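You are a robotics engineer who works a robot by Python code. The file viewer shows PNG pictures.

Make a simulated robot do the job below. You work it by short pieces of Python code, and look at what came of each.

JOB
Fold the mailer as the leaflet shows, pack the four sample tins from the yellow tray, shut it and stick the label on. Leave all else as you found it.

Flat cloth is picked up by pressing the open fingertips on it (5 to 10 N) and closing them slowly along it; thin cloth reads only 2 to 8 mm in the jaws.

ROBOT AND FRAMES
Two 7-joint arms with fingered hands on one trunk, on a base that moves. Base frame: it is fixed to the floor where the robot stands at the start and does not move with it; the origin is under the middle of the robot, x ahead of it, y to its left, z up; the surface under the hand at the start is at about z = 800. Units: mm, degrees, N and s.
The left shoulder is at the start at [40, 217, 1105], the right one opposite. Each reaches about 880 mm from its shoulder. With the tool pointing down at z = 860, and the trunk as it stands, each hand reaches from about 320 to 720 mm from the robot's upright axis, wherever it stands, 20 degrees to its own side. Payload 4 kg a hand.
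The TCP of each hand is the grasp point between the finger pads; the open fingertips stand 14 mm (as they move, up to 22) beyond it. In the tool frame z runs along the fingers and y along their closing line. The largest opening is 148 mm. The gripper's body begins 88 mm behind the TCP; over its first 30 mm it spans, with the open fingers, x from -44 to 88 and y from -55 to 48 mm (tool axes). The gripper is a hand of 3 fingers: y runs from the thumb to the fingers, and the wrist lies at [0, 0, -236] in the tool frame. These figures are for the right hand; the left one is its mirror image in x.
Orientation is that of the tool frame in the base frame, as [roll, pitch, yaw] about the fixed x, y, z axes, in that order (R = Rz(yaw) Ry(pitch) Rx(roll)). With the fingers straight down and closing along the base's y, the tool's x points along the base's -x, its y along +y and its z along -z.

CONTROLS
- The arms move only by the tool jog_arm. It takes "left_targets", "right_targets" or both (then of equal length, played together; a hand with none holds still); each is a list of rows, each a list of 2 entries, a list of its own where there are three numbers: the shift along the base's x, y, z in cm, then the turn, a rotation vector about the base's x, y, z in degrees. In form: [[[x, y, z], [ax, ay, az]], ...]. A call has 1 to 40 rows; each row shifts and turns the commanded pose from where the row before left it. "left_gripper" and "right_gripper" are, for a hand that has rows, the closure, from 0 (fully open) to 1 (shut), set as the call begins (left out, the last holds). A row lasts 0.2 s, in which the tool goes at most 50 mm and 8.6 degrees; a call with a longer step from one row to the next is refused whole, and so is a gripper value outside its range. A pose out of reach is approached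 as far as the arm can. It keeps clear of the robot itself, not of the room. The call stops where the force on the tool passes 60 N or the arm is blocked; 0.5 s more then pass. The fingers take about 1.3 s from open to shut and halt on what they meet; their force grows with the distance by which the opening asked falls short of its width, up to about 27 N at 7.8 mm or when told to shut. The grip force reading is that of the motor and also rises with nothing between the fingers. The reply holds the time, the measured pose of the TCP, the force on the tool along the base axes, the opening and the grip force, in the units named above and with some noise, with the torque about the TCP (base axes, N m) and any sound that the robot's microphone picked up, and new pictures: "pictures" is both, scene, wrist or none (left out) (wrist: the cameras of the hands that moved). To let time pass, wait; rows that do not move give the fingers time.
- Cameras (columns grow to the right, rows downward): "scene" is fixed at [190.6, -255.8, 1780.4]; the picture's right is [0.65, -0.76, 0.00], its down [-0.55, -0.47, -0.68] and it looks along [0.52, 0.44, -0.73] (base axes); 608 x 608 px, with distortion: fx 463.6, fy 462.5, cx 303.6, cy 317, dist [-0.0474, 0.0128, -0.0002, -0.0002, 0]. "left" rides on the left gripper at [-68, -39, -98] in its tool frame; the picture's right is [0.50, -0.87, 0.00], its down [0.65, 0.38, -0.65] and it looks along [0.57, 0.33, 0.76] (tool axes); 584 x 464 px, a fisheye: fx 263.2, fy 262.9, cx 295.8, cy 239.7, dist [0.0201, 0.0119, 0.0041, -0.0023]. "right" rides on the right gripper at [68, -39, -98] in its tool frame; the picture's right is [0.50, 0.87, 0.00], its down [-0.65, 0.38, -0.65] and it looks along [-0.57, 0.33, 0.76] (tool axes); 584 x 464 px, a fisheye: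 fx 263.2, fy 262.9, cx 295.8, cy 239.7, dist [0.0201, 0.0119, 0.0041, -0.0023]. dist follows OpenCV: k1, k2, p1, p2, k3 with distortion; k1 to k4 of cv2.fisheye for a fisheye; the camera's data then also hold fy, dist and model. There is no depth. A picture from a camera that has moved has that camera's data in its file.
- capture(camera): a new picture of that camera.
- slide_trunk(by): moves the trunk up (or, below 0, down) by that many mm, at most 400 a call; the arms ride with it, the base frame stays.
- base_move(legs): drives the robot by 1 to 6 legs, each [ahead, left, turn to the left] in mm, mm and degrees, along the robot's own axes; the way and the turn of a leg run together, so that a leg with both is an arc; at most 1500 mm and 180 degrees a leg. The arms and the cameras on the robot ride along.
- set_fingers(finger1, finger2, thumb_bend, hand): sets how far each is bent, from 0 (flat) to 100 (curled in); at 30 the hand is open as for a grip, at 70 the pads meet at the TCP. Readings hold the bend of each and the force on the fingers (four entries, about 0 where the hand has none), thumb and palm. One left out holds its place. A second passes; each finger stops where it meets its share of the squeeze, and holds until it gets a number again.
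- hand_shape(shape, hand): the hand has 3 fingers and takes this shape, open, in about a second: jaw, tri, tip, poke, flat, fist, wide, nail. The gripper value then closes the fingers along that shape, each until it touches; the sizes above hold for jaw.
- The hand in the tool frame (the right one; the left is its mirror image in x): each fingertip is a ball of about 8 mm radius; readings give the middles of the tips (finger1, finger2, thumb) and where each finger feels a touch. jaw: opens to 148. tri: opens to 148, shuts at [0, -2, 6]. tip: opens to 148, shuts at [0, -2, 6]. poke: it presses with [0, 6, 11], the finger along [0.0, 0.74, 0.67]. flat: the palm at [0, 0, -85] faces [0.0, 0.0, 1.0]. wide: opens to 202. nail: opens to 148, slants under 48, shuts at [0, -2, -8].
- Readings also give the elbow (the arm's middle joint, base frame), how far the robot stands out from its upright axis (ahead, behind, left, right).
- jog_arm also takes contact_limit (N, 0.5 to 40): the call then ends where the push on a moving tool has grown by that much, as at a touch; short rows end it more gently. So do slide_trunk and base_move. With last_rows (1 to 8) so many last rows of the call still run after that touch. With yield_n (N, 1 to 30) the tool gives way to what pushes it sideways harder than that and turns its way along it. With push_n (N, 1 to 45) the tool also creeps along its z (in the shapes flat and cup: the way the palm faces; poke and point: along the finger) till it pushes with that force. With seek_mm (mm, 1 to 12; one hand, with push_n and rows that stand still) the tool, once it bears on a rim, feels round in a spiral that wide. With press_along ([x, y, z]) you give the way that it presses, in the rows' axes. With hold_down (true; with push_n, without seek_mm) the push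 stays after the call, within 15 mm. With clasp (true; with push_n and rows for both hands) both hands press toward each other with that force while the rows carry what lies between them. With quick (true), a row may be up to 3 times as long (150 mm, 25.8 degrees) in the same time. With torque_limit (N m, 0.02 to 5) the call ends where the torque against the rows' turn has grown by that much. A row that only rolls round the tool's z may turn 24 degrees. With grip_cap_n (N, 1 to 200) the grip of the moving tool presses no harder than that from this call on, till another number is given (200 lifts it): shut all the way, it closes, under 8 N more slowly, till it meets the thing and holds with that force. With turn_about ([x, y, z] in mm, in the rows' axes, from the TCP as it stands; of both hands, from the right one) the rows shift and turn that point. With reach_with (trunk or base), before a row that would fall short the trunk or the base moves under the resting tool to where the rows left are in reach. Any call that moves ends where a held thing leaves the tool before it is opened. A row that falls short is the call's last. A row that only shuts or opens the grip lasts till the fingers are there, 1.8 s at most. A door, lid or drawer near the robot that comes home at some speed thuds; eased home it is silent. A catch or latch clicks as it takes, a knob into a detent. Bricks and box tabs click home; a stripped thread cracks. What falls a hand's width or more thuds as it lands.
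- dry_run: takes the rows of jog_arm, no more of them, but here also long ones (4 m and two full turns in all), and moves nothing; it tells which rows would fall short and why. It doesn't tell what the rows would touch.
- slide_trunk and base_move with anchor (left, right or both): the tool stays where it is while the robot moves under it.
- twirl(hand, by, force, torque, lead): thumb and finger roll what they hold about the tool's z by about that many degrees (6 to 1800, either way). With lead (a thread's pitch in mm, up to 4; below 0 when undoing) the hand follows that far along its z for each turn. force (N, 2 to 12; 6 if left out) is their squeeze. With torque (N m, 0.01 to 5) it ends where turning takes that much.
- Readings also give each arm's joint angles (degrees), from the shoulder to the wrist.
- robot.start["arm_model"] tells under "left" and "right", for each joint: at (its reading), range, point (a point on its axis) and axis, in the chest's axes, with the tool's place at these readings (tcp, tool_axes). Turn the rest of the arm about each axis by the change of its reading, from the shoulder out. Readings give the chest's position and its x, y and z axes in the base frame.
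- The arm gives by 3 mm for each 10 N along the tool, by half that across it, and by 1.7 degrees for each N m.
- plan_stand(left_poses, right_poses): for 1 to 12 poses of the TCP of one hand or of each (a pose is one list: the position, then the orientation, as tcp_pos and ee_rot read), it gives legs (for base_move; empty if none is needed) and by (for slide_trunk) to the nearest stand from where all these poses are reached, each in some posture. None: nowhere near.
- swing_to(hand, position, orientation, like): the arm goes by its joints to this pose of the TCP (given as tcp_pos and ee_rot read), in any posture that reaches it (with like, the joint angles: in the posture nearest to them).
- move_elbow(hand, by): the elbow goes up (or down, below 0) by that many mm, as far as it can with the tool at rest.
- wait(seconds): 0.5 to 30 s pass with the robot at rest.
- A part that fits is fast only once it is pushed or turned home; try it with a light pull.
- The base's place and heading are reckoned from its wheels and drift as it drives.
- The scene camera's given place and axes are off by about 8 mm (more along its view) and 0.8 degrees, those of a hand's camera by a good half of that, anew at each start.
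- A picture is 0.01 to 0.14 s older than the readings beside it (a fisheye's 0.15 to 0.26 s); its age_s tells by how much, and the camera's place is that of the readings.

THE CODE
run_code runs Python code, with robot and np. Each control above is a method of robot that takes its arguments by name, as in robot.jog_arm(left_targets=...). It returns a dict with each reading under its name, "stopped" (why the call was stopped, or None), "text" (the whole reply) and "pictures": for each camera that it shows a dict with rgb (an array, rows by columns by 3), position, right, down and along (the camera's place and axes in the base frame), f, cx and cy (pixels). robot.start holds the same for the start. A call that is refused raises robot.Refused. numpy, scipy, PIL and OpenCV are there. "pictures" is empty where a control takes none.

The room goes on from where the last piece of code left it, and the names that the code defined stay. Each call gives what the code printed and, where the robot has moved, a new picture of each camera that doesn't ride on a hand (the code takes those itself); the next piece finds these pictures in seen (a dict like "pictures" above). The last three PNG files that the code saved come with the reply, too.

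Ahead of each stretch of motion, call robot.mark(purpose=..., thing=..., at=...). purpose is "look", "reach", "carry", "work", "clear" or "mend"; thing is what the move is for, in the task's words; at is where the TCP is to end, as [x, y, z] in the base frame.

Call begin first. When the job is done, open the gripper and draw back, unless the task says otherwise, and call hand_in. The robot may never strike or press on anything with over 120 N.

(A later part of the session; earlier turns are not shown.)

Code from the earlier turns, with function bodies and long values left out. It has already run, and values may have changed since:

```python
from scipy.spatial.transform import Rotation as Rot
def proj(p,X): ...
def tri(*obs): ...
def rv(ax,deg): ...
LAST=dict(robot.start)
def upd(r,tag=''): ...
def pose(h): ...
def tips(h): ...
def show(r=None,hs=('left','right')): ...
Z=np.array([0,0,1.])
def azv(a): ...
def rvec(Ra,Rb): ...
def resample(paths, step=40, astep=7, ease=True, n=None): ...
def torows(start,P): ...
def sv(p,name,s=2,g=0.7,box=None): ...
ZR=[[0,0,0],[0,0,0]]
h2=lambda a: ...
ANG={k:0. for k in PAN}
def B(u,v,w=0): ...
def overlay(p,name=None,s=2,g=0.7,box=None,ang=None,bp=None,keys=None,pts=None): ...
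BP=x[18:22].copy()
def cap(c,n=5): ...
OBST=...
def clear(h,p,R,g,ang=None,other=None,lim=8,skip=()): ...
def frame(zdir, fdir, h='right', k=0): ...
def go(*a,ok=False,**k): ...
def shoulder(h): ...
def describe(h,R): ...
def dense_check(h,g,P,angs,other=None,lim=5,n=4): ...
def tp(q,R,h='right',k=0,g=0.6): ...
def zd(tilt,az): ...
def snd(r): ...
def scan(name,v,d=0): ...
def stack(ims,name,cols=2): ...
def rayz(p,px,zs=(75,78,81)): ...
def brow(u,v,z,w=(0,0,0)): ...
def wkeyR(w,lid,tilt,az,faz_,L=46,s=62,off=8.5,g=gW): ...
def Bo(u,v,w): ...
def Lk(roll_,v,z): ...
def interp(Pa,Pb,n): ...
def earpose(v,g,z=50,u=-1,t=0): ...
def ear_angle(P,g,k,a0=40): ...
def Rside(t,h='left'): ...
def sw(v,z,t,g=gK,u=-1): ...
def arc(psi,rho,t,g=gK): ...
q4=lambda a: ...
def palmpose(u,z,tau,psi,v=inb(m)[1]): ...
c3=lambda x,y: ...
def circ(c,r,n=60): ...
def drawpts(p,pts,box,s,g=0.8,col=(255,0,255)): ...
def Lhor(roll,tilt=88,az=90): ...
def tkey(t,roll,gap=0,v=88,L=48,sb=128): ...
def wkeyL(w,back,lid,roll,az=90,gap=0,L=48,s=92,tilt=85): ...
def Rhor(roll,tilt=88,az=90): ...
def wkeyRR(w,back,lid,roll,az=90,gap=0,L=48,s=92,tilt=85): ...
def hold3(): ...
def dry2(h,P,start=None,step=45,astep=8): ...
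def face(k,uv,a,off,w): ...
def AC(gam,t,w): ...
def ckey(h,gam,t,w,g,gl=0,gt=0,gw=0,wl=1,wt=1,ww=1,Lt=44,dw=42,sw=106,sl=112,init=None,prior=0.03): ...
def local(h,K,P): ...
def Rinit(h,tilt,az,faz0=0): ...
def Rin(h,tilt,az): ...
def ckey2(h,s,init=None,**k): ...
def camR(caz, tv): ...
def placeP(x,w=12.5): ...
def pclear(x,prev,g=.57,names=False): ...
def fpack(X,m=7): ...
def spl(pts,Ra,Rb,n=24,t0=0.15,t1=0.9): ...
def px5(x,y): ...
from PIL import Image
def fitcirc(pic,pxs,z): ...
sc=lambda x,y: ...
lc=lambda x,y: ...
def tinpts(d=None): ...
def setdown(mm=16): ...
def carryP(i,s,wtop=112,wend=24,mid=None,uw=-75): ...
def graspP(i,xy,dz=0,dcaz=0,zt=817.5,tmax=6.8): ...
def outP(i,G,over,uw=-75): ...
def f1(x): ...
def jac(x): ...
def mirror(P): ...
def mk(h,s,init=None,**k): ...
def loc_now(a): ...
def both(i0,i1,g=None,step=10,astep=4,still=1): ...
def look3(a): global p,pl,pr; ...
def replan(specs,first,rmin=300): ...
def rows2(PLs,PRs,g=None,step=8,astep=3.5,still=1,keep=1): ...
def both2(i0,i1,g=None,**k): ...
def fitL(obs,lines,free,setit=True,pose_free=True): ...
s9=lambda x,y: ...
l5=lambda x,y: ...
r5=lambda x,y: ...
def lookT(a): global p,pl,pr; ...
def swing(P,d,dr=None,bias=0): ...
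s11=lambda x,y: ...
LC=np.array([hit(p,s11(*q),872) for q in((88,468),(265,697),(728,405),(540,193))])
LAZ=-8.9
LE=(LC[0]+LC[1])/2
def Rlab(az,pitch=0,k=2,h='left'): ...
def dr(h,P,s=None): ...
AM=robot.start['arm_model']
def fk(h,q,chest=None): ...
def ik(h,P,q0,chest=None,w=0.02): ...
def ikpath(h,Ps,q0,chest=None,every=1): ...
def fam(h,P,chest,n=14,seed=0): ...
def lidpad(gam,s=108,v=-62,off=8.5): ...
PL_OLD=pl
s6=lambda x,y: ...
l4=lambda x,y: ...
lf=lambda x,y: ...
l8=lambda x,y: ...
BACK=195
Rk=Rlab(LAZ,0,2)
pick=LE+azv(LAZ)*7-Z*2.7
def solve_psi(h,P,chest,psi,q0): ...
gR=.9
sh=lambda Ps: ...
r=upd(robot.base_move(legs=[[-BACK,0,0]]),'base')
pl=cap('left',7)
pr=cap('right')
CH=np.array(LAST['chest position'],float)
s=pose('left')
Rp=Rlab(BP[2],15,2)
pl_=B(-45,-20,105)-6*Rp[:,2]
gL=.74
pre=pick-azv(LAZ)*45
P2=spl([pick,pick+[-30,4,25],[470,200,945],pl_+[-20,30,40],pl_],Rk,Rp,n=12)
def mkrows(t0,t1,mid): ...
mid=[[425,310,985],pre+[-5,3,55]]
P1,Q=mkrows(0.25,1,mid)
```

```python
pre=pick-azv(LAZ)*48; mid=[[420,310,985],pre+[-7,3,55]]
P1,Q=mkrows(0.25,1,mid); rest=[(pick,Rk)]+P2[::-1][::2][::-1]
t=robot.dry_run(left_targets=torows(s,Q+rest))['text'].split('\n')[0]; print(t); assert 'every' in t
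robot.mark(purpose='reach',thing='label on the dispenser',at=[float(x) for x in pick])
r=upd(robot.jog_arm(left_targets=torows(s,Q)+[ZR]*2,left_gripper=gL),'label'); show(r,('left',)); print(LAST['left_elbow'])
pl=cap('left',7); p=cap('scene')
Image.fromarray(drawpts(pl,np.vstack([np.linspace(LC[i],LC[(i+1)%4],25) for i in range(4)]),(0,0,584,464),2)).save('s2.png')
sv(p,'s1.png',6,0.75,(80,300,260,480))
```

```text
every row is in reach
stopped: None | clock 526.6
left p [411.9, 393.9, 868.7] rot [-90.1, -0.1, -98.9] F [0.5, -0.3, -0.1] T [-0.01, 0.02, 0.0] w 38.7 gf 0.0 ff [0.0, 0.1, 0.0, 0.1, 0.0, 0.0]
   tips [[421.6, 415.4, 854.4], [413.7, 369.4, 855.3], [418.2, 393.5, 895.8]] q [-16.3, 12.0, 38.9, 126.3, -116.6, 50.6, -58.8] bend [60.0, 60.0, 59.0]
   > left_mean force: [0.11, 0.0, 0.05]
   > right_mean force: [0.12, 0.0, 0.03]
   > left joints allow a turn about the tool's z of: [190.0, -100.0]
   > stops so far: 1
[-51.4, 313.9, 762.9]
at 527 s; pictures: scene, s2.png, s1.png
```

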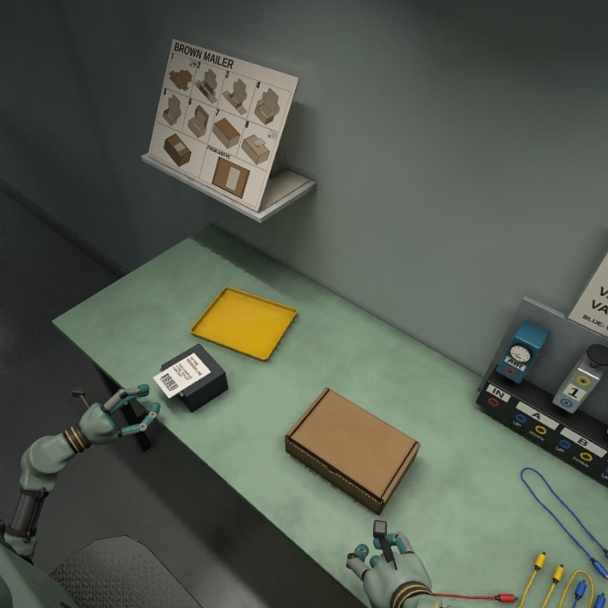

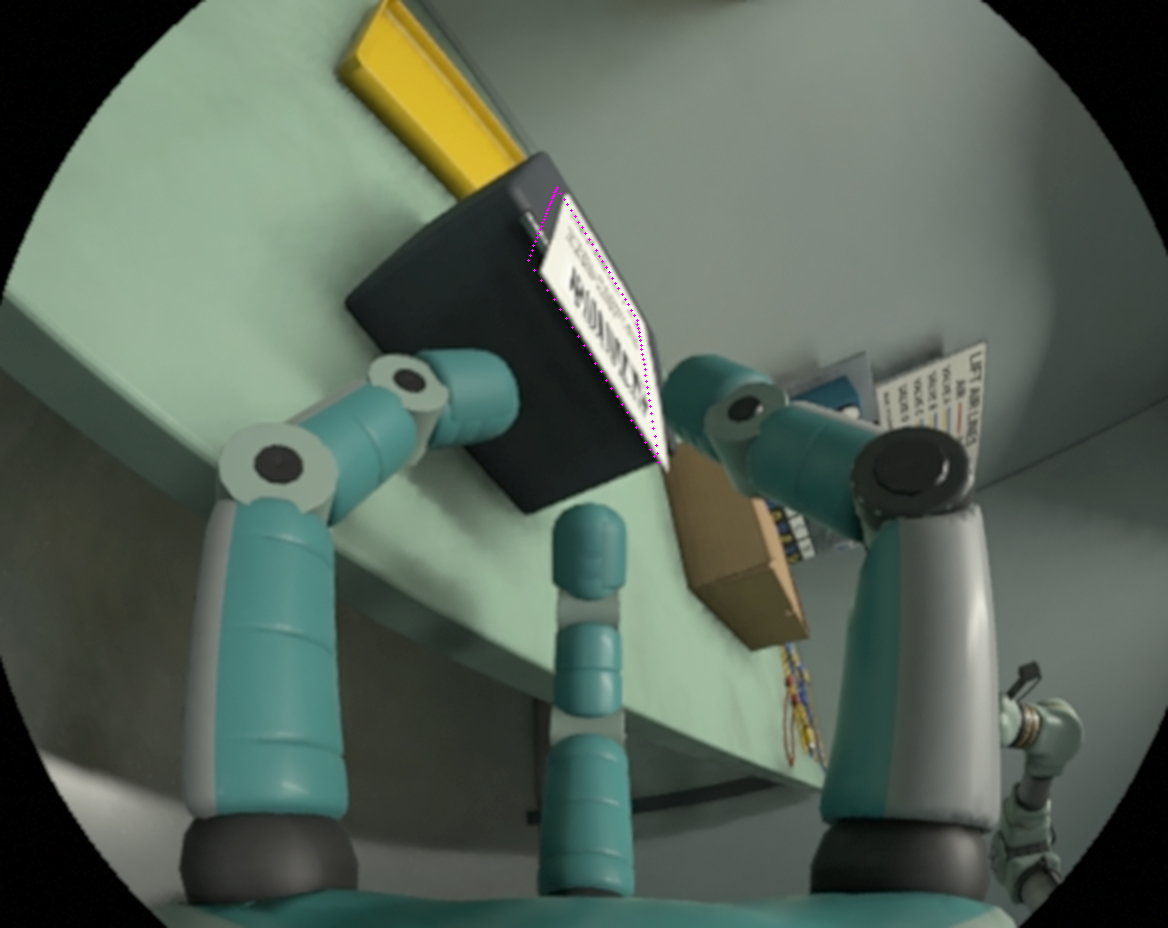

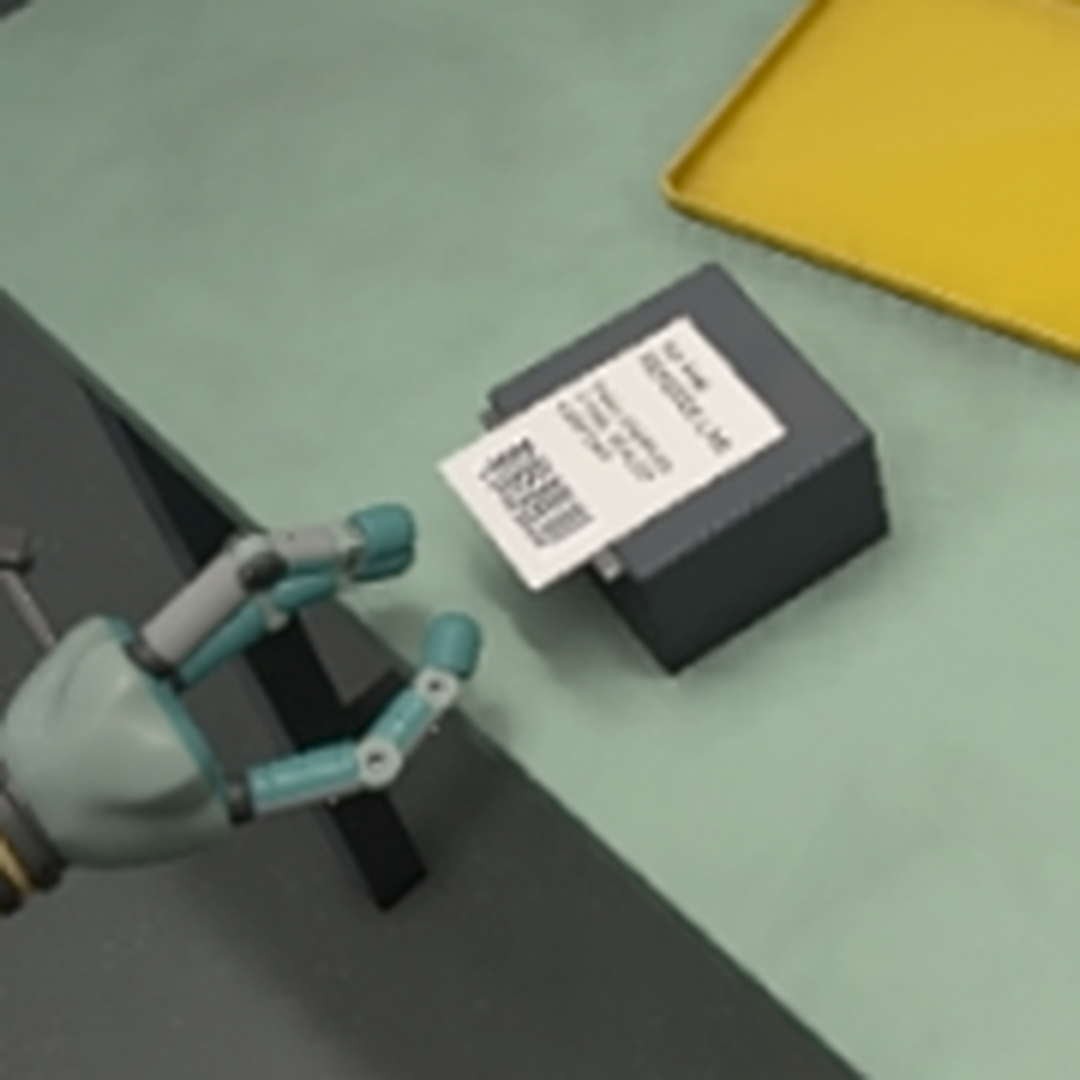

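```python
sv(pl,'s2.png',6,0.8,(230,70,380,250))
from scipy.optimize import least_squares as lsq
def labpts(x):
    R=rv(Z,x[3]); c=LC.mean(0); return (LC-c)@R.T+c+x[:3]
pxs={0:(540,272),1:(669,470),3:(567,195)}
so=lsq(lambda x:np.r_[np.concatenate([proj(pl,labpts(x)[i])-h2(v) for i,v in pxs.items()]),0.2*x],np.full(4,.1),diff_step=1e-2); print(so.x.round(1),so.fun.round(1))
s=pose('left')
for nm,m2 in(('low',[[470,200,945],pl_+[-20,30,40]]),('high',[[560,330,1010],[620,120,1020],pl_+[0,0,60]]),('mid',[[520,280,960],[560,100,960],pl_+[0,0,50]])):
    P2=spl([pick,pick+[-30,4,25]]+m2+[pl_],Rk,Rp,n=12)
    print(nm,dr('left',[(pick,Rk)]+P2)); print('   coarse',robot.dry_run(left_targets=torows(s,[(pick,Rk)]+P2[::-1][::2][::-1]))['text'].split('\n')[0][:300])
```

```text
[-0.9 -4.8  1.4 -0.5] [ 0.7 -0.5 -0.5  0.4 -0.8  0.1 -0.2 -1.   0.3 -0.1]
low left hand would fall short: row 5, 6, 7, 8, 9, 10, 11, 12 (row 5: the arm would meet the robot's body; short by 33.0 mm and 2.0 degrees; another posture of the arm reaches the last pose; with reach_with the robot looks for a place from which the rows are in reach)
   coarse left hand would fall short: row 3, 4, 5, 6, 7 (row 3: the arm would meet the robot's body; short by 19.0 mm and 1.0 degrees; another posture of the arm reaches the last pose; with reach_with the robot looks for a place from which the rows are in reach)
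high left hand would fall short: row 5, 6, 7, 8, 9, 10, 11, 12, 13, 14 (row 5: joint 5 at its end (1 is at the shoulder); short by 7.0 mm and 0.0 degrees; another posture of the arm reaches the last pose; with reach_with the robot looks for a place from which the rows are in reach)
   coarse left hand would fall short: row 3, 4, 5, 6, 7 (row 3: joint 5 at its end (1 is at the shoulder); short by 38.0 mm and 1.0 degrees; another posture of the arm reaches the last pose; with reach_with the robot looks for a place from which the rows are in reach)
mid left hand would fall short: row 5, 6, 7, 8, 9, 10, 11, 12, 13 (row 5: the arm would meet the robot's body; short by 25.0 mm and 1.0 degrees; another posture of the arm reaches the last pose; with reach_with the robot looks for a place from which the rows are in reach)
   coarse left hand would fall short: row 3, 4, 5, 6, 7 (row 3: joint 5 at its end (1 is at the shoulder); short by 27.0 mm and 1.0 degrees; another posture of the arm reaches the last pose; with reach_with the robot looks for a place from which the rows are in reach)
at 527 s; pictures: scene, s2.png
```

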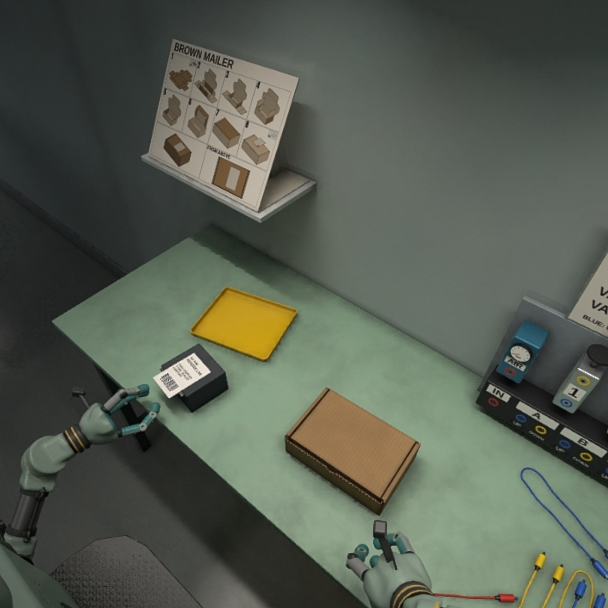

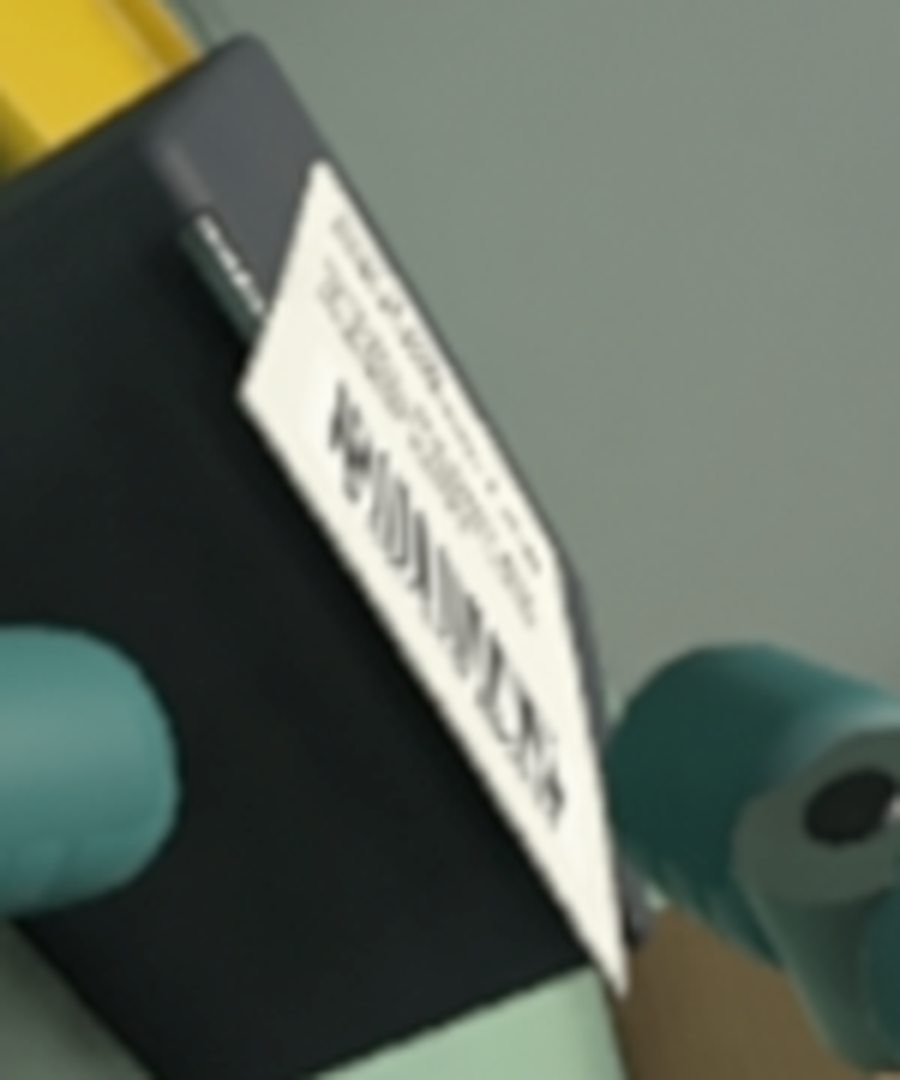

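```python
p=cap('scene',9)
ring=np.vstack([circ(np.array(t),8,20) for t in tips('left')]+[circ(np.array(t),8,20) for t in tips('right')]+[LC])
Image.fromarray(drawpts(p,ring,(110,355,200,445),11)).save('s1.png')
Image.fromarray(drawpts(p,ring,(335,510,425,600),8)).save('s0.png')
qL=np.array(LAST['left_joint angles'],float)
lift=(pick+[-25,4,45],Rk); ql,e=ik('left',lift,qL,CH); print(ql.round(),e)
for dz,pit in((60,10),):
  PP=(pl_+[-10,10,dz],Rlab(BP[2],pit,2))
  for psi,q0 in((75,[67,3,-89,97,34,-121,-49]),(95,[77,2,-101,97,45,-122,-36])):
    q,c=solve_psi('left',PP,CH,psi,q0); print('psi',psi,q.round(),'%.2f'%c)
    for t in np.linspace(0,1,9):
        p_,R_,pts=fk('left',ql+t*(q-ql),CH); far=p_+R_@np.array([0,-2.7,108]); print('   ',p_.round(),'far end',far.round(),describe('left',R_),'elbow',pts[3].round(),'wrist',pts[5].round(),[c for c in clear('left',p_,R_,.95,ANG,None,25) if not c.startswith('table') or p_[0]>500])
```

```text
[ -10.   15.   38.  130. -128.   56.  -48.] 0.008079555525953202
psi 75 [  70.    5.  -87.  109.   40. -135.  -44.] 0.00
    [434. 390. 914.] far end [541. 373. 917.] tilt 90 az 171 elbow [-10. 327. 761.] wrist [201. 427. 914.] ['LABEL/f0m 16']
    [ 479.  309. 1021.] far end [ 571.  282. 1070.] tilt 116 az 164 elbow [ 54. 313. 756.] wrist [275. 368. 919.] []
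    [ 500.  261. 1103.] far end [ 575.  246. 1180.] tilt 134 az 168 elbow [117. 297. 764.] wrist [333. 297. 941.] []
    [ 532.  218. 1144.] far end [ 605.  219. 1224.] tilt 137 az 179 elbow [176. 281. 782.] wrist [371. 220. 972.] []
    [ 574.  147. 1147.] far end [ 659.  152. 1214.] tilt 127 az 182 elbow [230. 266. 809.] wrist [ 387.  142. 1004.] []
    [ 601.   52. 1117.] far end [ 701.   47. 1159.] tilt 112 az 175 elbow [276. 251. 845.] wrist [ 384.   69. 1028.] []
    [ 599.  -31. 1061.] far end [ 705.  -47. 1073.] tilt 96 az 170 elbow [315. 238. 887.] wrist [ 368.    8. 1037.] []
    [ 582.  -65. 1000.] far end [689. -76. 989.] tilt 83 az 173 elbow [346. 226. 934.] wrist [ 350.  -36. 1030.] []
    [570. -47. 969.] far end [677. -41. 952.] tilt 80 az 183 elbow [369. 216. 984.] wrist [ 339.  -60. 1009.] []
psi 95 [  84.    4. -102.  109.   56. -137.  -24.] 0.00
    [434. 390. 914.] far end [541. 373. 917.] tilt 90 az 171 elbow [-10. 327. 761.] wrist [201. 427. 914.] ['LABEL/f0m 16']
    [ 481.  292. 1034.] far end [ 571.  263. 1087.] tilt 118 az 161 elbow [ 66. 311. 757.] wrist [284. 359. 924.] []
    [ 500.  231. 1128.] far end [ 570.  212. 1208.] tilt 137 az 163 elbow [139. 294. 769.] wrist [346. 278. 956.] []
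    [ 531.  169. 1177.] far end [ 600.  161. 1260.] tilt 140 az 172 elbow [206. 276. 796.] wrist [379. 191. 997.] []
    [ 566.   72. 1183.] far end [ 648.   59. 1251.] tilt 129 az 169 elbow [264. 259. 835.] wrist [ 385.  106. 1034.] []
    [ 578.  -41. 1143.] far end [ 673.  -72. 1183.] tilt 112 az 161 elbow [312. 243. 883.] wrist [ 371.   31. 1056.] []
    [ 567. -115. 1065.] far end [ 668. -154. 1071.] tilt 92 az 158 elbow [349. 229. 939.] wrist [ 349.  -25. 1056.] []
    [ 559. -111.  991.] far end [ 663. -134.  972.] tilt 79 az 166 elbow [ 374.  218. 1000.] wrist [ 335.  -56. 1037.] []
    [570. -47. 969.] far end [677. -41. 952.] tilt 80 az 183 elbow [ 387.  209. 1064.] wrist [ 339.  -60. 1009.] []
at 527 s; pictures: s1.png, s0.png
```

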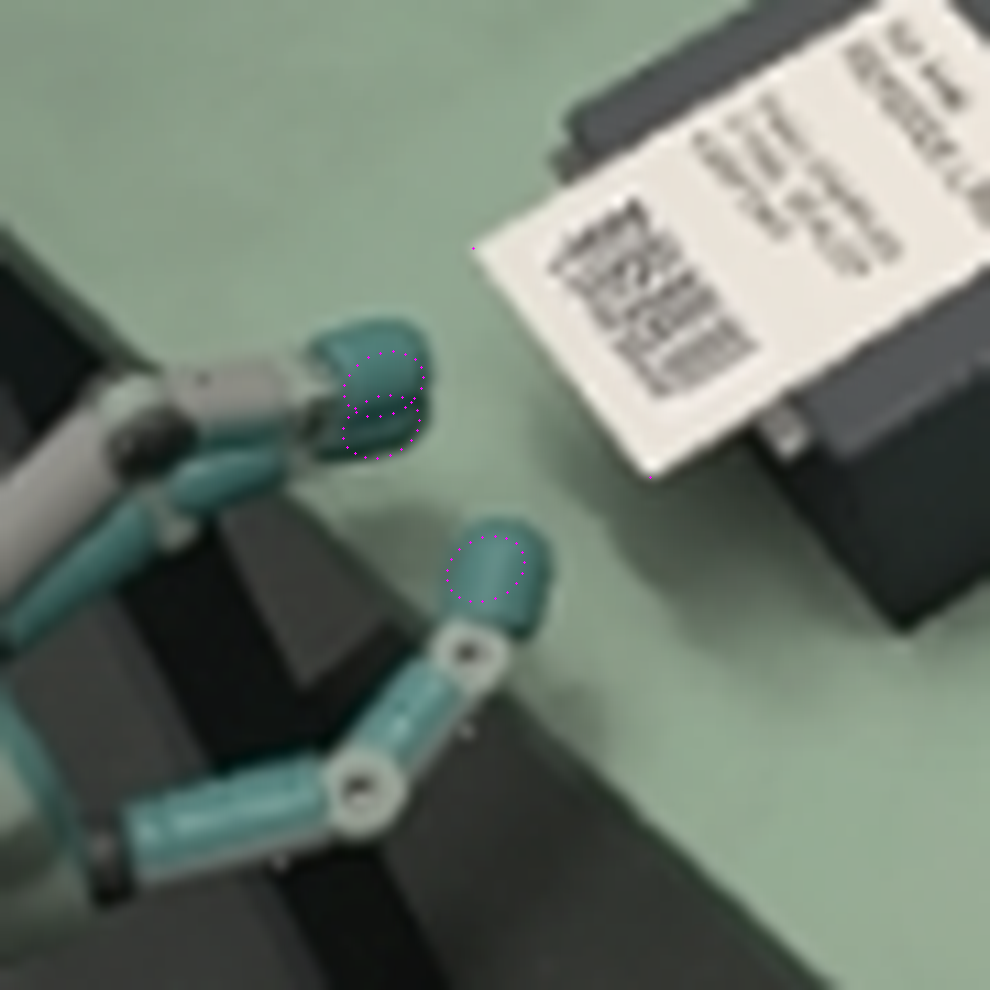

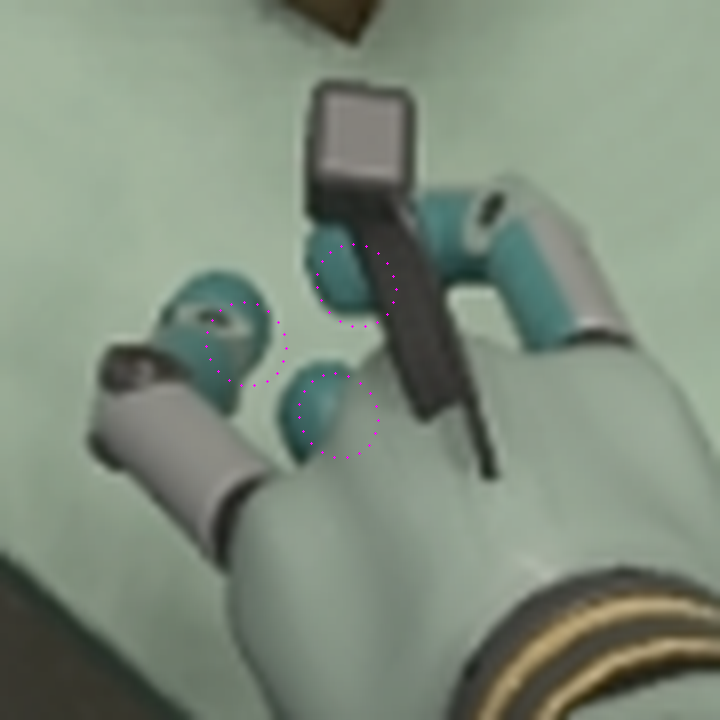

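```python
s=pose('left'); qR=np.array(LAST['right_joint angles'],float)
for side in(180,220,260,300):
  for fw in(0,30):
    D=np.array([-fw,side,0.]); Rp=Rlab(BP[2],16,2); pl_=B(-45,-20,105)-6*Rp[:,2]+D
    P2=spl([lift[0],[480,330,935],pl_+[-25,30,35],pl_],Rk,Rp,n=10)+[(pl_-40*Rp[:,2],Rp)]
    Rpr=frame(zd(48,222),azv(226),'right',1); PRp=tp(B(42,-20,84)+D,Rpr,'right',1,gR)
    print(side,fw,'L:',dr('left',[(pick,Rk),lift]+P2)[:140],'| R reach',round(np.linalg.norm(PRp[0]-236*Rpr[:,2]-shoulder('right'))),dr('right',[PRp])[:90])
```

```text
180 0 L: left hand would fall short: row 5, 6, 7, 8, 9, 10 (row 5: joint 5 at its end (1 is at the shoulder); short by 14.0 mm and 1.0 degrees; anoth | R reach 574 every row is in reach
180 30 L: left hand would fall short: row 5, 6, 7, 8, 9, 10 (row 5: joint 5 at its end (1 is at the shoulder); short by 11.0 mm and 1.0 degrees; anoth | R reach 547 every row is in reach
220 0 L: left hand would fall short: row 6, 7, 8, 9 (row 6: joint 5 at its end (1 is at the shoulder); short by 42.0 mm and 6.0 degrees; another post | R reach 591 every row is in reach
220 30 L: left hand would fall short: row 5, 6, 7, 8, 9 (row 5: joint 5 at its end (1 is at the shoulder); short by 22.0 mm and 3.0 degrees; another p | R reach 565 every row is in reach
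260 0 L: left hand would fall short: row 5, 6, 7, 8 (row 5: joint 5 at its end (1 is at the shoulder); short by 15.0 mm and 2.0 degrees; another post | R reach 611 every row is in reach
260 30 L: left hand would fall short: row 5, 6, 7, 8, 9 (row 5: joint 5 at its end (1 is at the shoulder); short by 10.0 mm and 2.0 degrees; another p | R reach 585 every row is in reach
300 0 L: left hand would fall short: row 5, 6, 7 (row 5: joint 5 at its end (1 is at the shoulder); short by 29.0 mm and 5.0 degrees; another posture | R reach 632 every row is in reach
300 30 L: left hand would fall short: row 5, 6, 7 (row 5: joint 5 at its end (1 is at the shoulder); short by 24.0 mm and 5.0 degrees; another posture | R reach 607 every row is in reach
at 527 s; pictures: scene
```

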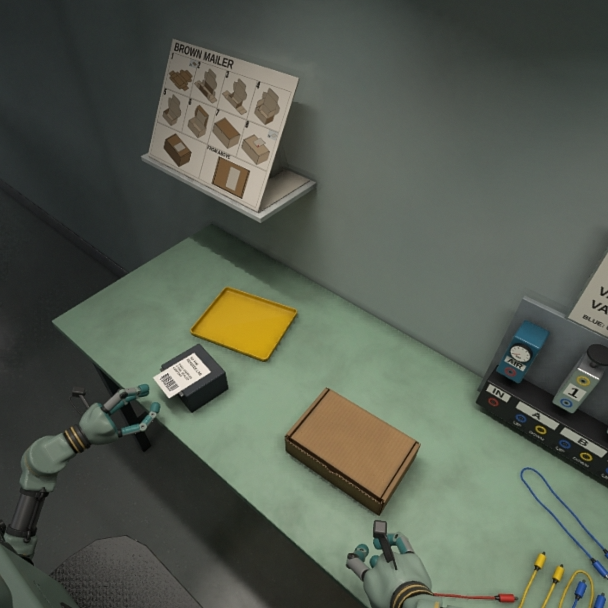

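```python
Rp=Rlab(BP[2],16,2); pl_=B(-45,-20,105)-6*Rp[:,2]; res=[]
for tgt in([450,330,945],[480,260,955],[510,180,960],[535,100,965]):
  for az,pit in((-9,0),(-9,10),(-22,5)):
    T=(np.array(tgt,float),Rlab(az,pit,2)); q0=np.array([0,55,-30,130,-50,-50,-45.]) if tgt[1]>200 else np.array([45,25,-60,130,0,-100,-50.])
    for psi in(60,80,100):
        q,c=solve_psi('left',T,CH,psi,q0); lo,hi=np.array(AM['left']['range']).T
        if c>1 or q[5]>0 or (q<lo+3).any() or (q>hi-3).any(): continue
        dev=0; tl=0; zmin=1e9
        for t in np.linspace(0,1,11):
            p_,R_,_=fk('left',ql+t*(q-ql),CH); a_=lift[0]; d=T[0]-a_; u_=np.clip((p_-a_)@d/(d@d),0,1); dev=max(dev,np.linalg.norm(p_-a_-u_*d)); tl=max(tl,np.linalg.norm(rvec(R_,Rk))); zmin=min(zmin,(p_+R_@[0,0,108])[2],p_[2])
        res.append((round(dev),round(tl),round(zmin),tgt,az,pit,psi,q.round().astype(int).tolist()))
for x in sorted(res)[:25]: print(x)
```

```text
(64, 22, 914, [450, 330, 945], -22, 5, 100, [-34, 80, 8, 133, -39, -24, -60])
(113, 30, 914, [450, 330, 945], -9, 0, 80, [-19, 62, -2, 139, -16, -39, -90])
(113, 32, 914, [450, 330, 945], -22, 5, 80, [-26, 64, 12, 132, 18, -17, -127])
(127, 32, 914, [450, 330, 945], -9, 0, 100, [-9, 77, -24, 139, -30, -53, -61])
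(133, 35, 914, [450, 330, 945], -9, 0, 60, [-18, 46, 9, 139, 14, -35, -129])
(146, 40, 914, [480, 260, 955], -22, 5, 80, [6, 67, -22, 137, 3, -36, -102])
(169, 41, 914, [480, 260, 955], -22, 5, 60, [-2, 51, -4, 137, 33, -40, -138])
(190, 47, 914, [510, 180, 960], -9, 0, 60, [25, 44, -45, 139, -2, -74, -95])
(191, 46, 914, [510, 180, 960], -22, 5, 60, [21, 49, -32, 137, 17, -55, -116])
(198, 51, 914, [510, 180, 960], -22, 5, 80, [40, 60, -60, 137, 2, -57, -88])
(202, 51, 914, [480, 260, 955], -22, 5, 100, [46, 78, -73, 137, -21, -44, -66])
(204, 52, 914, [535, 100, 965], -9, 0, 60, [41, 34, -63, 133, -1, -89, -86])
(209, 51, 914, [535, 100, 965], -22, 5, 60, [38, 40, -52, 134, 12, -69, -103])
(211, 53, 914, [510, 180, 960], -9, 0, 80, [46, 52, -73, 139, -4, -85, -72])
(228, 57, 914, [535, 100, 965], -22, 5, 80, [58, 47, -78, 134, 5, -73, -79])
(229, 60, 914, [535, 100, 965], -9, 0, 80, [60, 38, -86, 133, 4, -101, -63])
(231, 57, 914, [535, 100, 965], -9, 10, 60, [46, 33, -61, 135, 20, -101, -86])
(248, 61, 914, [510, 180, 960], -22, 5, 100, [73, 63, -101, 137, -8, -65, -62])
(253, 64, 914, [535, 100, 965], -9, 10, 80, [65, 38, -84, 135, 24, -106, -64])
(255, 70, 914, [535, 100, 965], -9, 0, 100, [79, 36, -110, 133, 13, -113, -40])
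(256, 63, 914, [510, 180, 960], -9, 0, 100, [72, 52, -106, 139, -1, -99, -49])
(259, 67, 914, [535, 100, 965], -22, 5, 100, [81, 46, -107, 134, 2, -81, -55])
(279, 74, 914, [535, 100, 965], -9, 10, 100, [85, 36, -108, 135, 28, -111, -42])
at 527 s; pictures: none, as the robot has not moved
```

```python
LEc=LE+np.array([-0.5,-3.5,0.8]); pick=LEc+azv(LAZ)*7-Z*2.7
for back,psi,q0 in((42,95,[-40,60,8,126,-66,-27,-48]),(42,105,[-42,68,3,126,-67,-38,-39]),(48,95,[-40,60,8,126,-66,-27,-48])):
    T=(pick-azv(LAZ)*back,Rk); q,c=solve_psi('left',T,CH,psi,q0); print('psi',psi,q.round(),'%.2f'%c)
    e0=fk('left',qL,CH)[0]-pose('left')[0]
    for t in np.linspace(0,1,7):
        p_,R_,pts=fk('left',qL+t*(q-qL),CH); print('   ',(p_-(1-t)*e0).round(),describe('left',R_),'roll',rvec(Rk,R_).round(),'elbow',pts[3].round())
```

```text
psi 95 [-38.  61.   4. 126. -65. -28. -49.] 0.00
    [412. 394. 869.] tilt 90 az 171 roll [-0. -0. -0.] elbow [-51. 310. 762.]
    [418. 389. 894.] tilt 94 az 169 roll [ 2. -4. -2.] elbow [-66. 357. 782.]
    [421. 382. 909.] tilt 97 az 167 roll [ 3. -7. -4.] elbow [-76. 401. 809.]
    [423. 376. 914.] tilt 97 az 166 roll [ 2. -8. -5.] elbow [-81. 442. 840.]
    [424. 374. 908.] tilt 97 az 166 roll [ 0. -7. -5.] elbow [-79. 479. 876.]
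    [422. 378. 893.] tilt 94 az 168 roll [-0. -4. -3.] elbow [-72. 511. 914.]
    [417. 389. 870.] tilt 90 az 171 roll [-0. -0. -0.] elbow [-58. 537. 953.]
psi 105 [-38.  69.  -2. 126. -64. -39. -40.] 0.00
    [412. 394. 869.] tilt 90 az 171 roll [-0. -0. -0.] elbow [-51. 310. 762.]
    [421. 388. 897.] tilt 94 az 169 roll [ 2. -5. -2.] elbow [-65. 364. 785.]
    [426. 379. 914.] tilt 97 az 167 roll [ 2. -8. -4.] elbow [-73. 414. 816.]
    [429. 371. 918.] tilt 98 az 166 roll [ 1. -8. -5.] elbow [-74. 460. 854.]
    [429. 369. 911.] tilt 97 az 166 roll [-0. -7. -5.] elbow [-69. 499. 896.]
    [425. 375. 894.] tilt 94 az 168 roll [-1. -4. -3.] elbow [-55. 531. 941.]
    [417. 389. 870.] tilt 90 az 171 roll [-0.  0. -0.] elbow [-34. 556. 986.]
psi 95 [-40.  60.   6. 126. -66. -27. -49.] 0.00
    [412. 394. 869.] tilt 90 az 171 roll [-0. -0. -0.] elbow [-51. 310. 762.]
    [416. 390. 892.] tilt 94 az 169 roll [ 2. -4. -2.] elbow [-68. 356. 783.]
    [418. 384. 906.] tilt 96 az 167 roll [ 3. -7. -3.] elbow [-79. 400. 809.]
    [419. 379. 911.] tilt 97 az 167 roll [ 2. -8. -4.] elbow [-86. 440. 841.]
    [419. 378. 906.] tilt 96 az 167 roll [ 1. -7. -4.] elbow [-86. 477. 876.]
    [417. 381. 892.] tilt 94 az 168 roll [-0. -4. -3.] elbow [-79. 508. 914.]
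    [411. 390. 870.] tilt 90 az 171 roll [-0.  0. -0.] elbow [-66. 534. 952.]
at 527 s; pictures: none, as the robot has not moved
```

```python
pick=LEc+azv(LAZ)*6-Z*2.7
r=go(left=[(pick-azv(LAZ)*20,Rk),(pick,Rk)],step=9,still=2)
show(r,('left',)); snd(r)
pl=cap('left',5); sv(pl,'s2.png',4,0.8,(190,60,420,330))
```

```text
stopped: None | clock 528.5
left p [457.8, 382.3, 870.4] rot [-90.1, -0.1, -98.9] F [0.7, -0.1, -0.9] T [0.0, 0.0, -0.02] w 38.7 gf 0.0 ff [0.0, 0.0, 0.0, 0.0, 0.0, 0.0]
   tips [[467.5, 403.8, 856.1], [459.6, 357.8, 857.0], [464.1, 381.9, 897.5]] q [-9.3, 12.4, 33.6, 123.0, -124.5, 50.2, -54.8] bend [60.0, 60.0, 59.0]
   > left_mean force: [0.29, -0.28, -0.28]
   > right_mean force: [0.26, -0.38, 0.03]
   > left joints allow a turn about the tool's z of: [190.0, -70.0]
   > stops so far: 1
at 529 s; pictures: scene, s2.png
```

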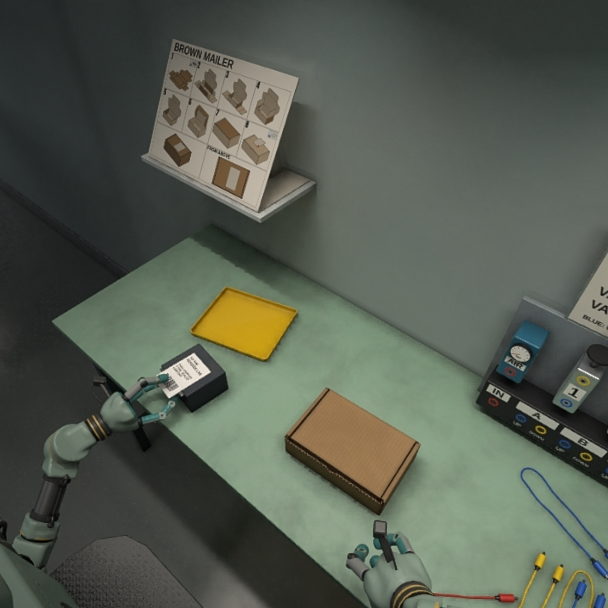

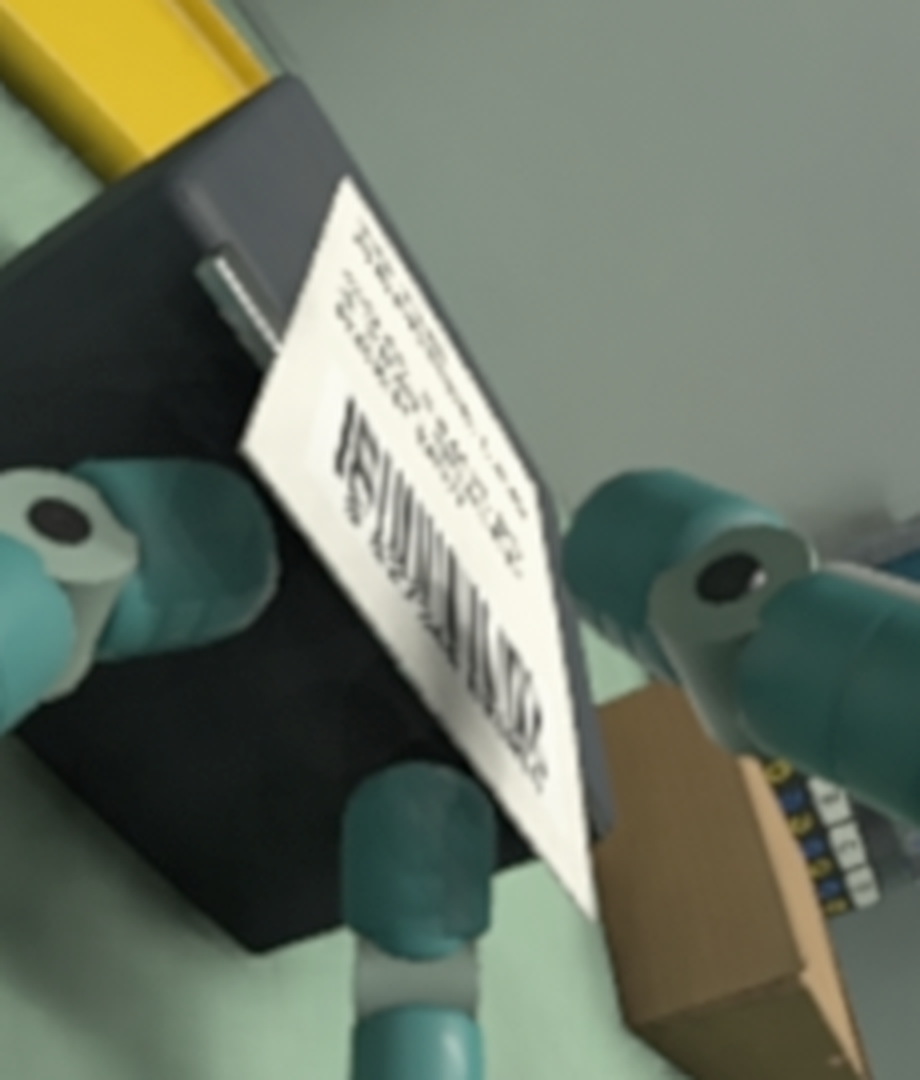

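```python
l4b=lambda x,y:np.array([190+(x+.5)/4-.5,60+(y+.5)/4-.5])
LM=np.array([[38,0,0],[-38,0,0],[-38,0,114.7],[38,0,114.7]],float)   # label corners in its own frame (x: as the tool's x)
def fitlab(pic,pxs,P,x0=None,w=(0.02,0.02,0.02,0.05,0.05,0.05)):
    sg=np.sign(P[1][:,0]@azv(90+np.degrees(np.arctan2(P[1][1,2],P[1][0,2]))))
    def pts(x): return ((LM*[sg,1,1])@Rot.from_rotvec(np.radians(x[3:])).as_matrix().T+x[:3])@P[1].T+P[0]
    x0=np.array([0,-2.7,-6,0,0,0.]) if x0 is None else x0
    def f(x): return np.r_[np.concatenate([proj(pic,pts(x)[i])-v for i,v in pxs.items()]),np.array(w)*(x-x0)]
    def jac(x):
        f0=f(x); return np.array([(f(x+0.05*e)-f0)/0.05 for e in np.eye(6)]).T
    so=lsq(f,x0,jac=jac); print('free-end middle in tool',so.x[:3].round(1),'turn',so.x[3:].round(1),'res',so.fun[:-6].round(1),'sg',sg); return so.x,pts(so.x)
xl,C_=fitlab(pl,{0:l4b(240,445),1:l4b(597,922),2:l4b(540,490),3:l4b(346,175)},pose('left')); print(C_.round(1))
```

```text
free-end middle in tool [ 0.1 -2.4 -7.2] turn [ 0.6  0.4 -0.2] res [-0.1 -0.1  0.1  0.2 -0.3 -0.6  0.3  0.5] sg -1.0
[[456.8 420.8 872.6]
 [444.6 345.8 873.1]
 [557.8 327.4 874. ]
 [570.  402.4 873.5]]
at 529 s; pictures: none, as the robot has not moved
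```

```python
r=upd(robot.jog_arm(left_targets=[ZR]*4,left_gripper=1.0,grip_cap_n=15),'label'); show(r,('left',)); snd(r)
assert not r['stopped']
robot.mark(purpose='carry',thing='label (draw it off the dispenser)',at=[float(x) for x in pick-azv(LAZ)*40+Z*6])
d=-azv(LAZ)*0.4+Z*0.03
r=upd(robot.jog_arm(left_targets=[[d.tolist(),[0,0,0]]]*5+[ZR]*2,contact_limit=8),'label'); show(r,('left',)); snd(r)
pl=cap('left',5); sv(pl,'s2.png',4,0.8,(190,60,420,330)); p=cap('scene'); sv(p,'s1.png',8,0.75,(120,325,240,440))
```

```text
stopped: None | clock 530.7
left p [458.2, 382.2, 870.9] rot [-90.2, 0.0, -99.0] F [1.9, 0.4, 1.3] T [0.01, 0.05, -0.01] w 1.9 gf 15.6 ff [0.1, 0.0, 0.0, 0.1, 15.1, 0.1]
   tips [[463.1, 386.5, 866.4], [462.3, 375.6, 867.3], [464.0, 380.6, 879.3]] q [-9.2, 12.5, 33.6, 123.1, -124.8, 50.4, -54.6] bend [71.0, 71.0, 69.0]
   > left_mean force: [0.38, 0.12, 0.35]
   > left_touch: [-, -, [-0.1, -3.7, 5.7]]
   > right_mean force: [-0.05, -0.13, 0.0]
   > left joints allow a turn about the tool's z of: [190.0, -70.0]
   > stops so far: 1
stopped: stopped in row 3 (left hand): the force on the tool changed by as much as was asked; the commanded pose now lies on the row's line, as far along as the tool got | clock 531.9
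left p [457.2, 381.5, 871.1] rot [-90.1, -0.1, -99.0] F [2.2, -1.0, 0.2] T [0.01, 0.02, -0.03] w 1.4 gf 15.1 ff [0.0, 0.0, 0.1, 0.0, 13.2, 0.0]
   tips [[462.8, 385.9, 869.0], [461.5, 376.2, 869.4], [463.0, 379.9, 879.5]] q [-9.4, 12.6, 33.6, 123.2, -124.5, 50.2, -54.6] bend [71.0, 71.0, 69.0]
   > left_touch: [-, -, [-0.8, -4.0, 6.8]]
   > left joints allow a turn about the tool's z of: [190.0, -80.0]
   > stops so far: 1
   > stopped in row 3 (left hand): the force on the tool changed by as much as was asked; the commanded pose now lies on the row's line, as far along as the tool got
at 532 s; pictures: scene, s2.png, s1.png
```

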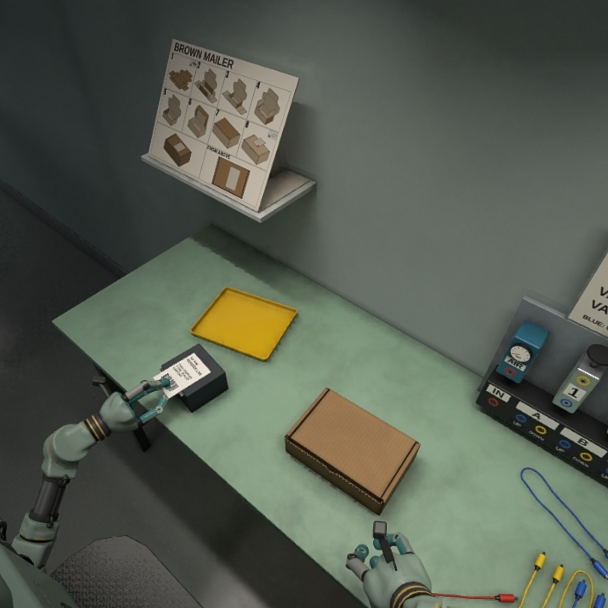

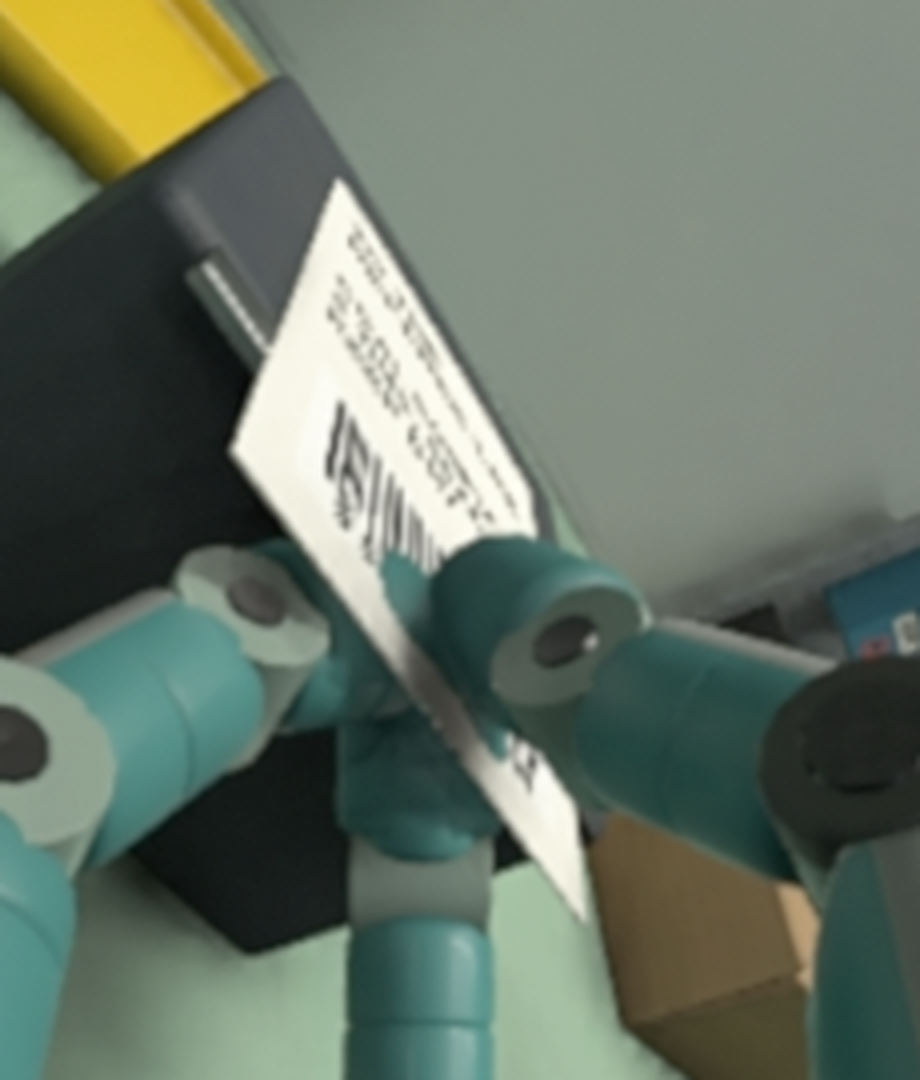

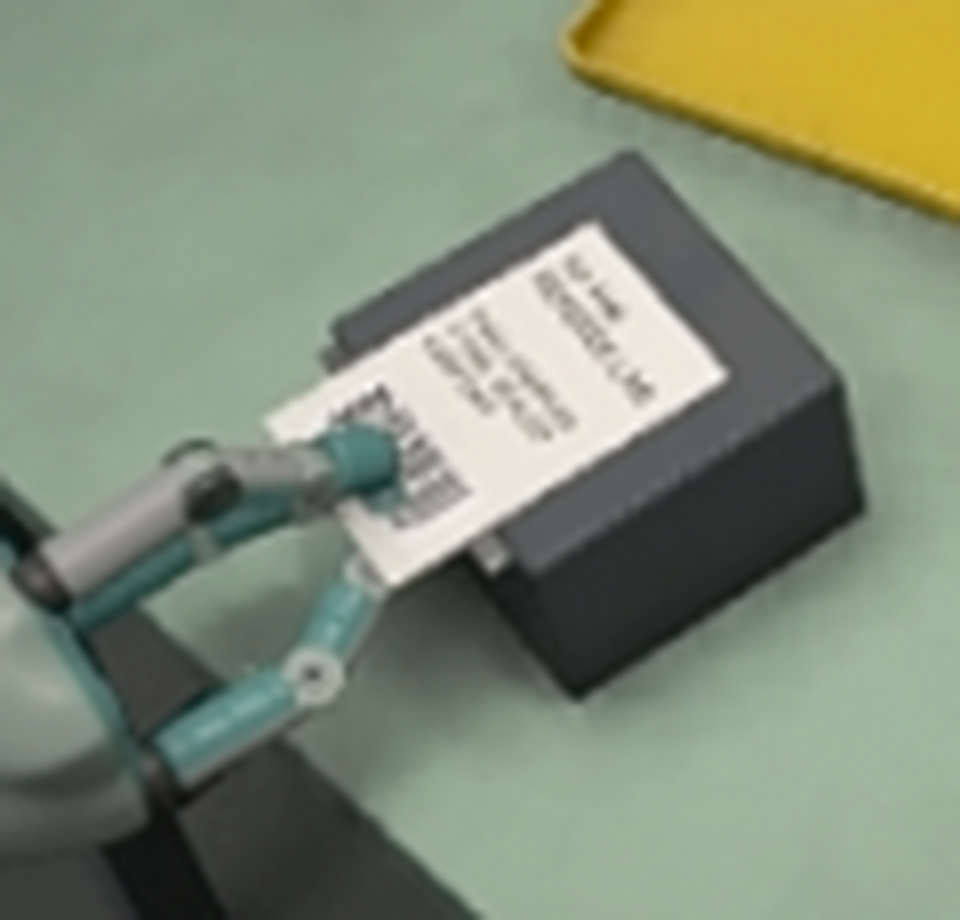

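```python
axl=np.cross(Z,azv(LAZ))
rows=[[[0,0,0.25],(axl*1.3).tolist()]]*6+[ZR]*2
r=upd(robot.jog_arm(left_targets=rows,contact_limit=7),'label'); show(r,('left',)); snd(r)
pl=cap('left',5); sv(pl,'s2.png',4,0.8,(190,60,420,330)); p=cap('scene'); sv(p,'s1.png',8,0.75,(120,325,240,440))
```

```text
stopped: None | clock 533.8
left p [456.5, 383.6, 886.1] rot [-98.0, 0.2, -98.7] F [-0.5, 0.3, 0.2] T [0.01, 0.0, 0.02] w 1.0 gf 14.9 ff [0.0, 0.1, 0.0, 0.1, 13.0, 0.0]
   tips [[461.7, 388.1, 883.4], [460.6, 378.3, 883.7], [463.4, 381.8, 893.6]] q [-7.5, 17.2, 33.4, 129.2, -140.3, 61.8, -41.2] bend [71.0, 71.0, 69.0]
   > left_mean force: [0.08, -0.06, 0.15]
   > left_touch: [-, -, [-0.3, -3.5, 5.6]]
   > right_mean force: [-0.1, -0.12, 0.22]
   > left joints allow a turn about the tool's z of: [190.0, -90.0]
   > stops so far: 1
at 534 s; pictures: scene, s2.png, s1.png
```

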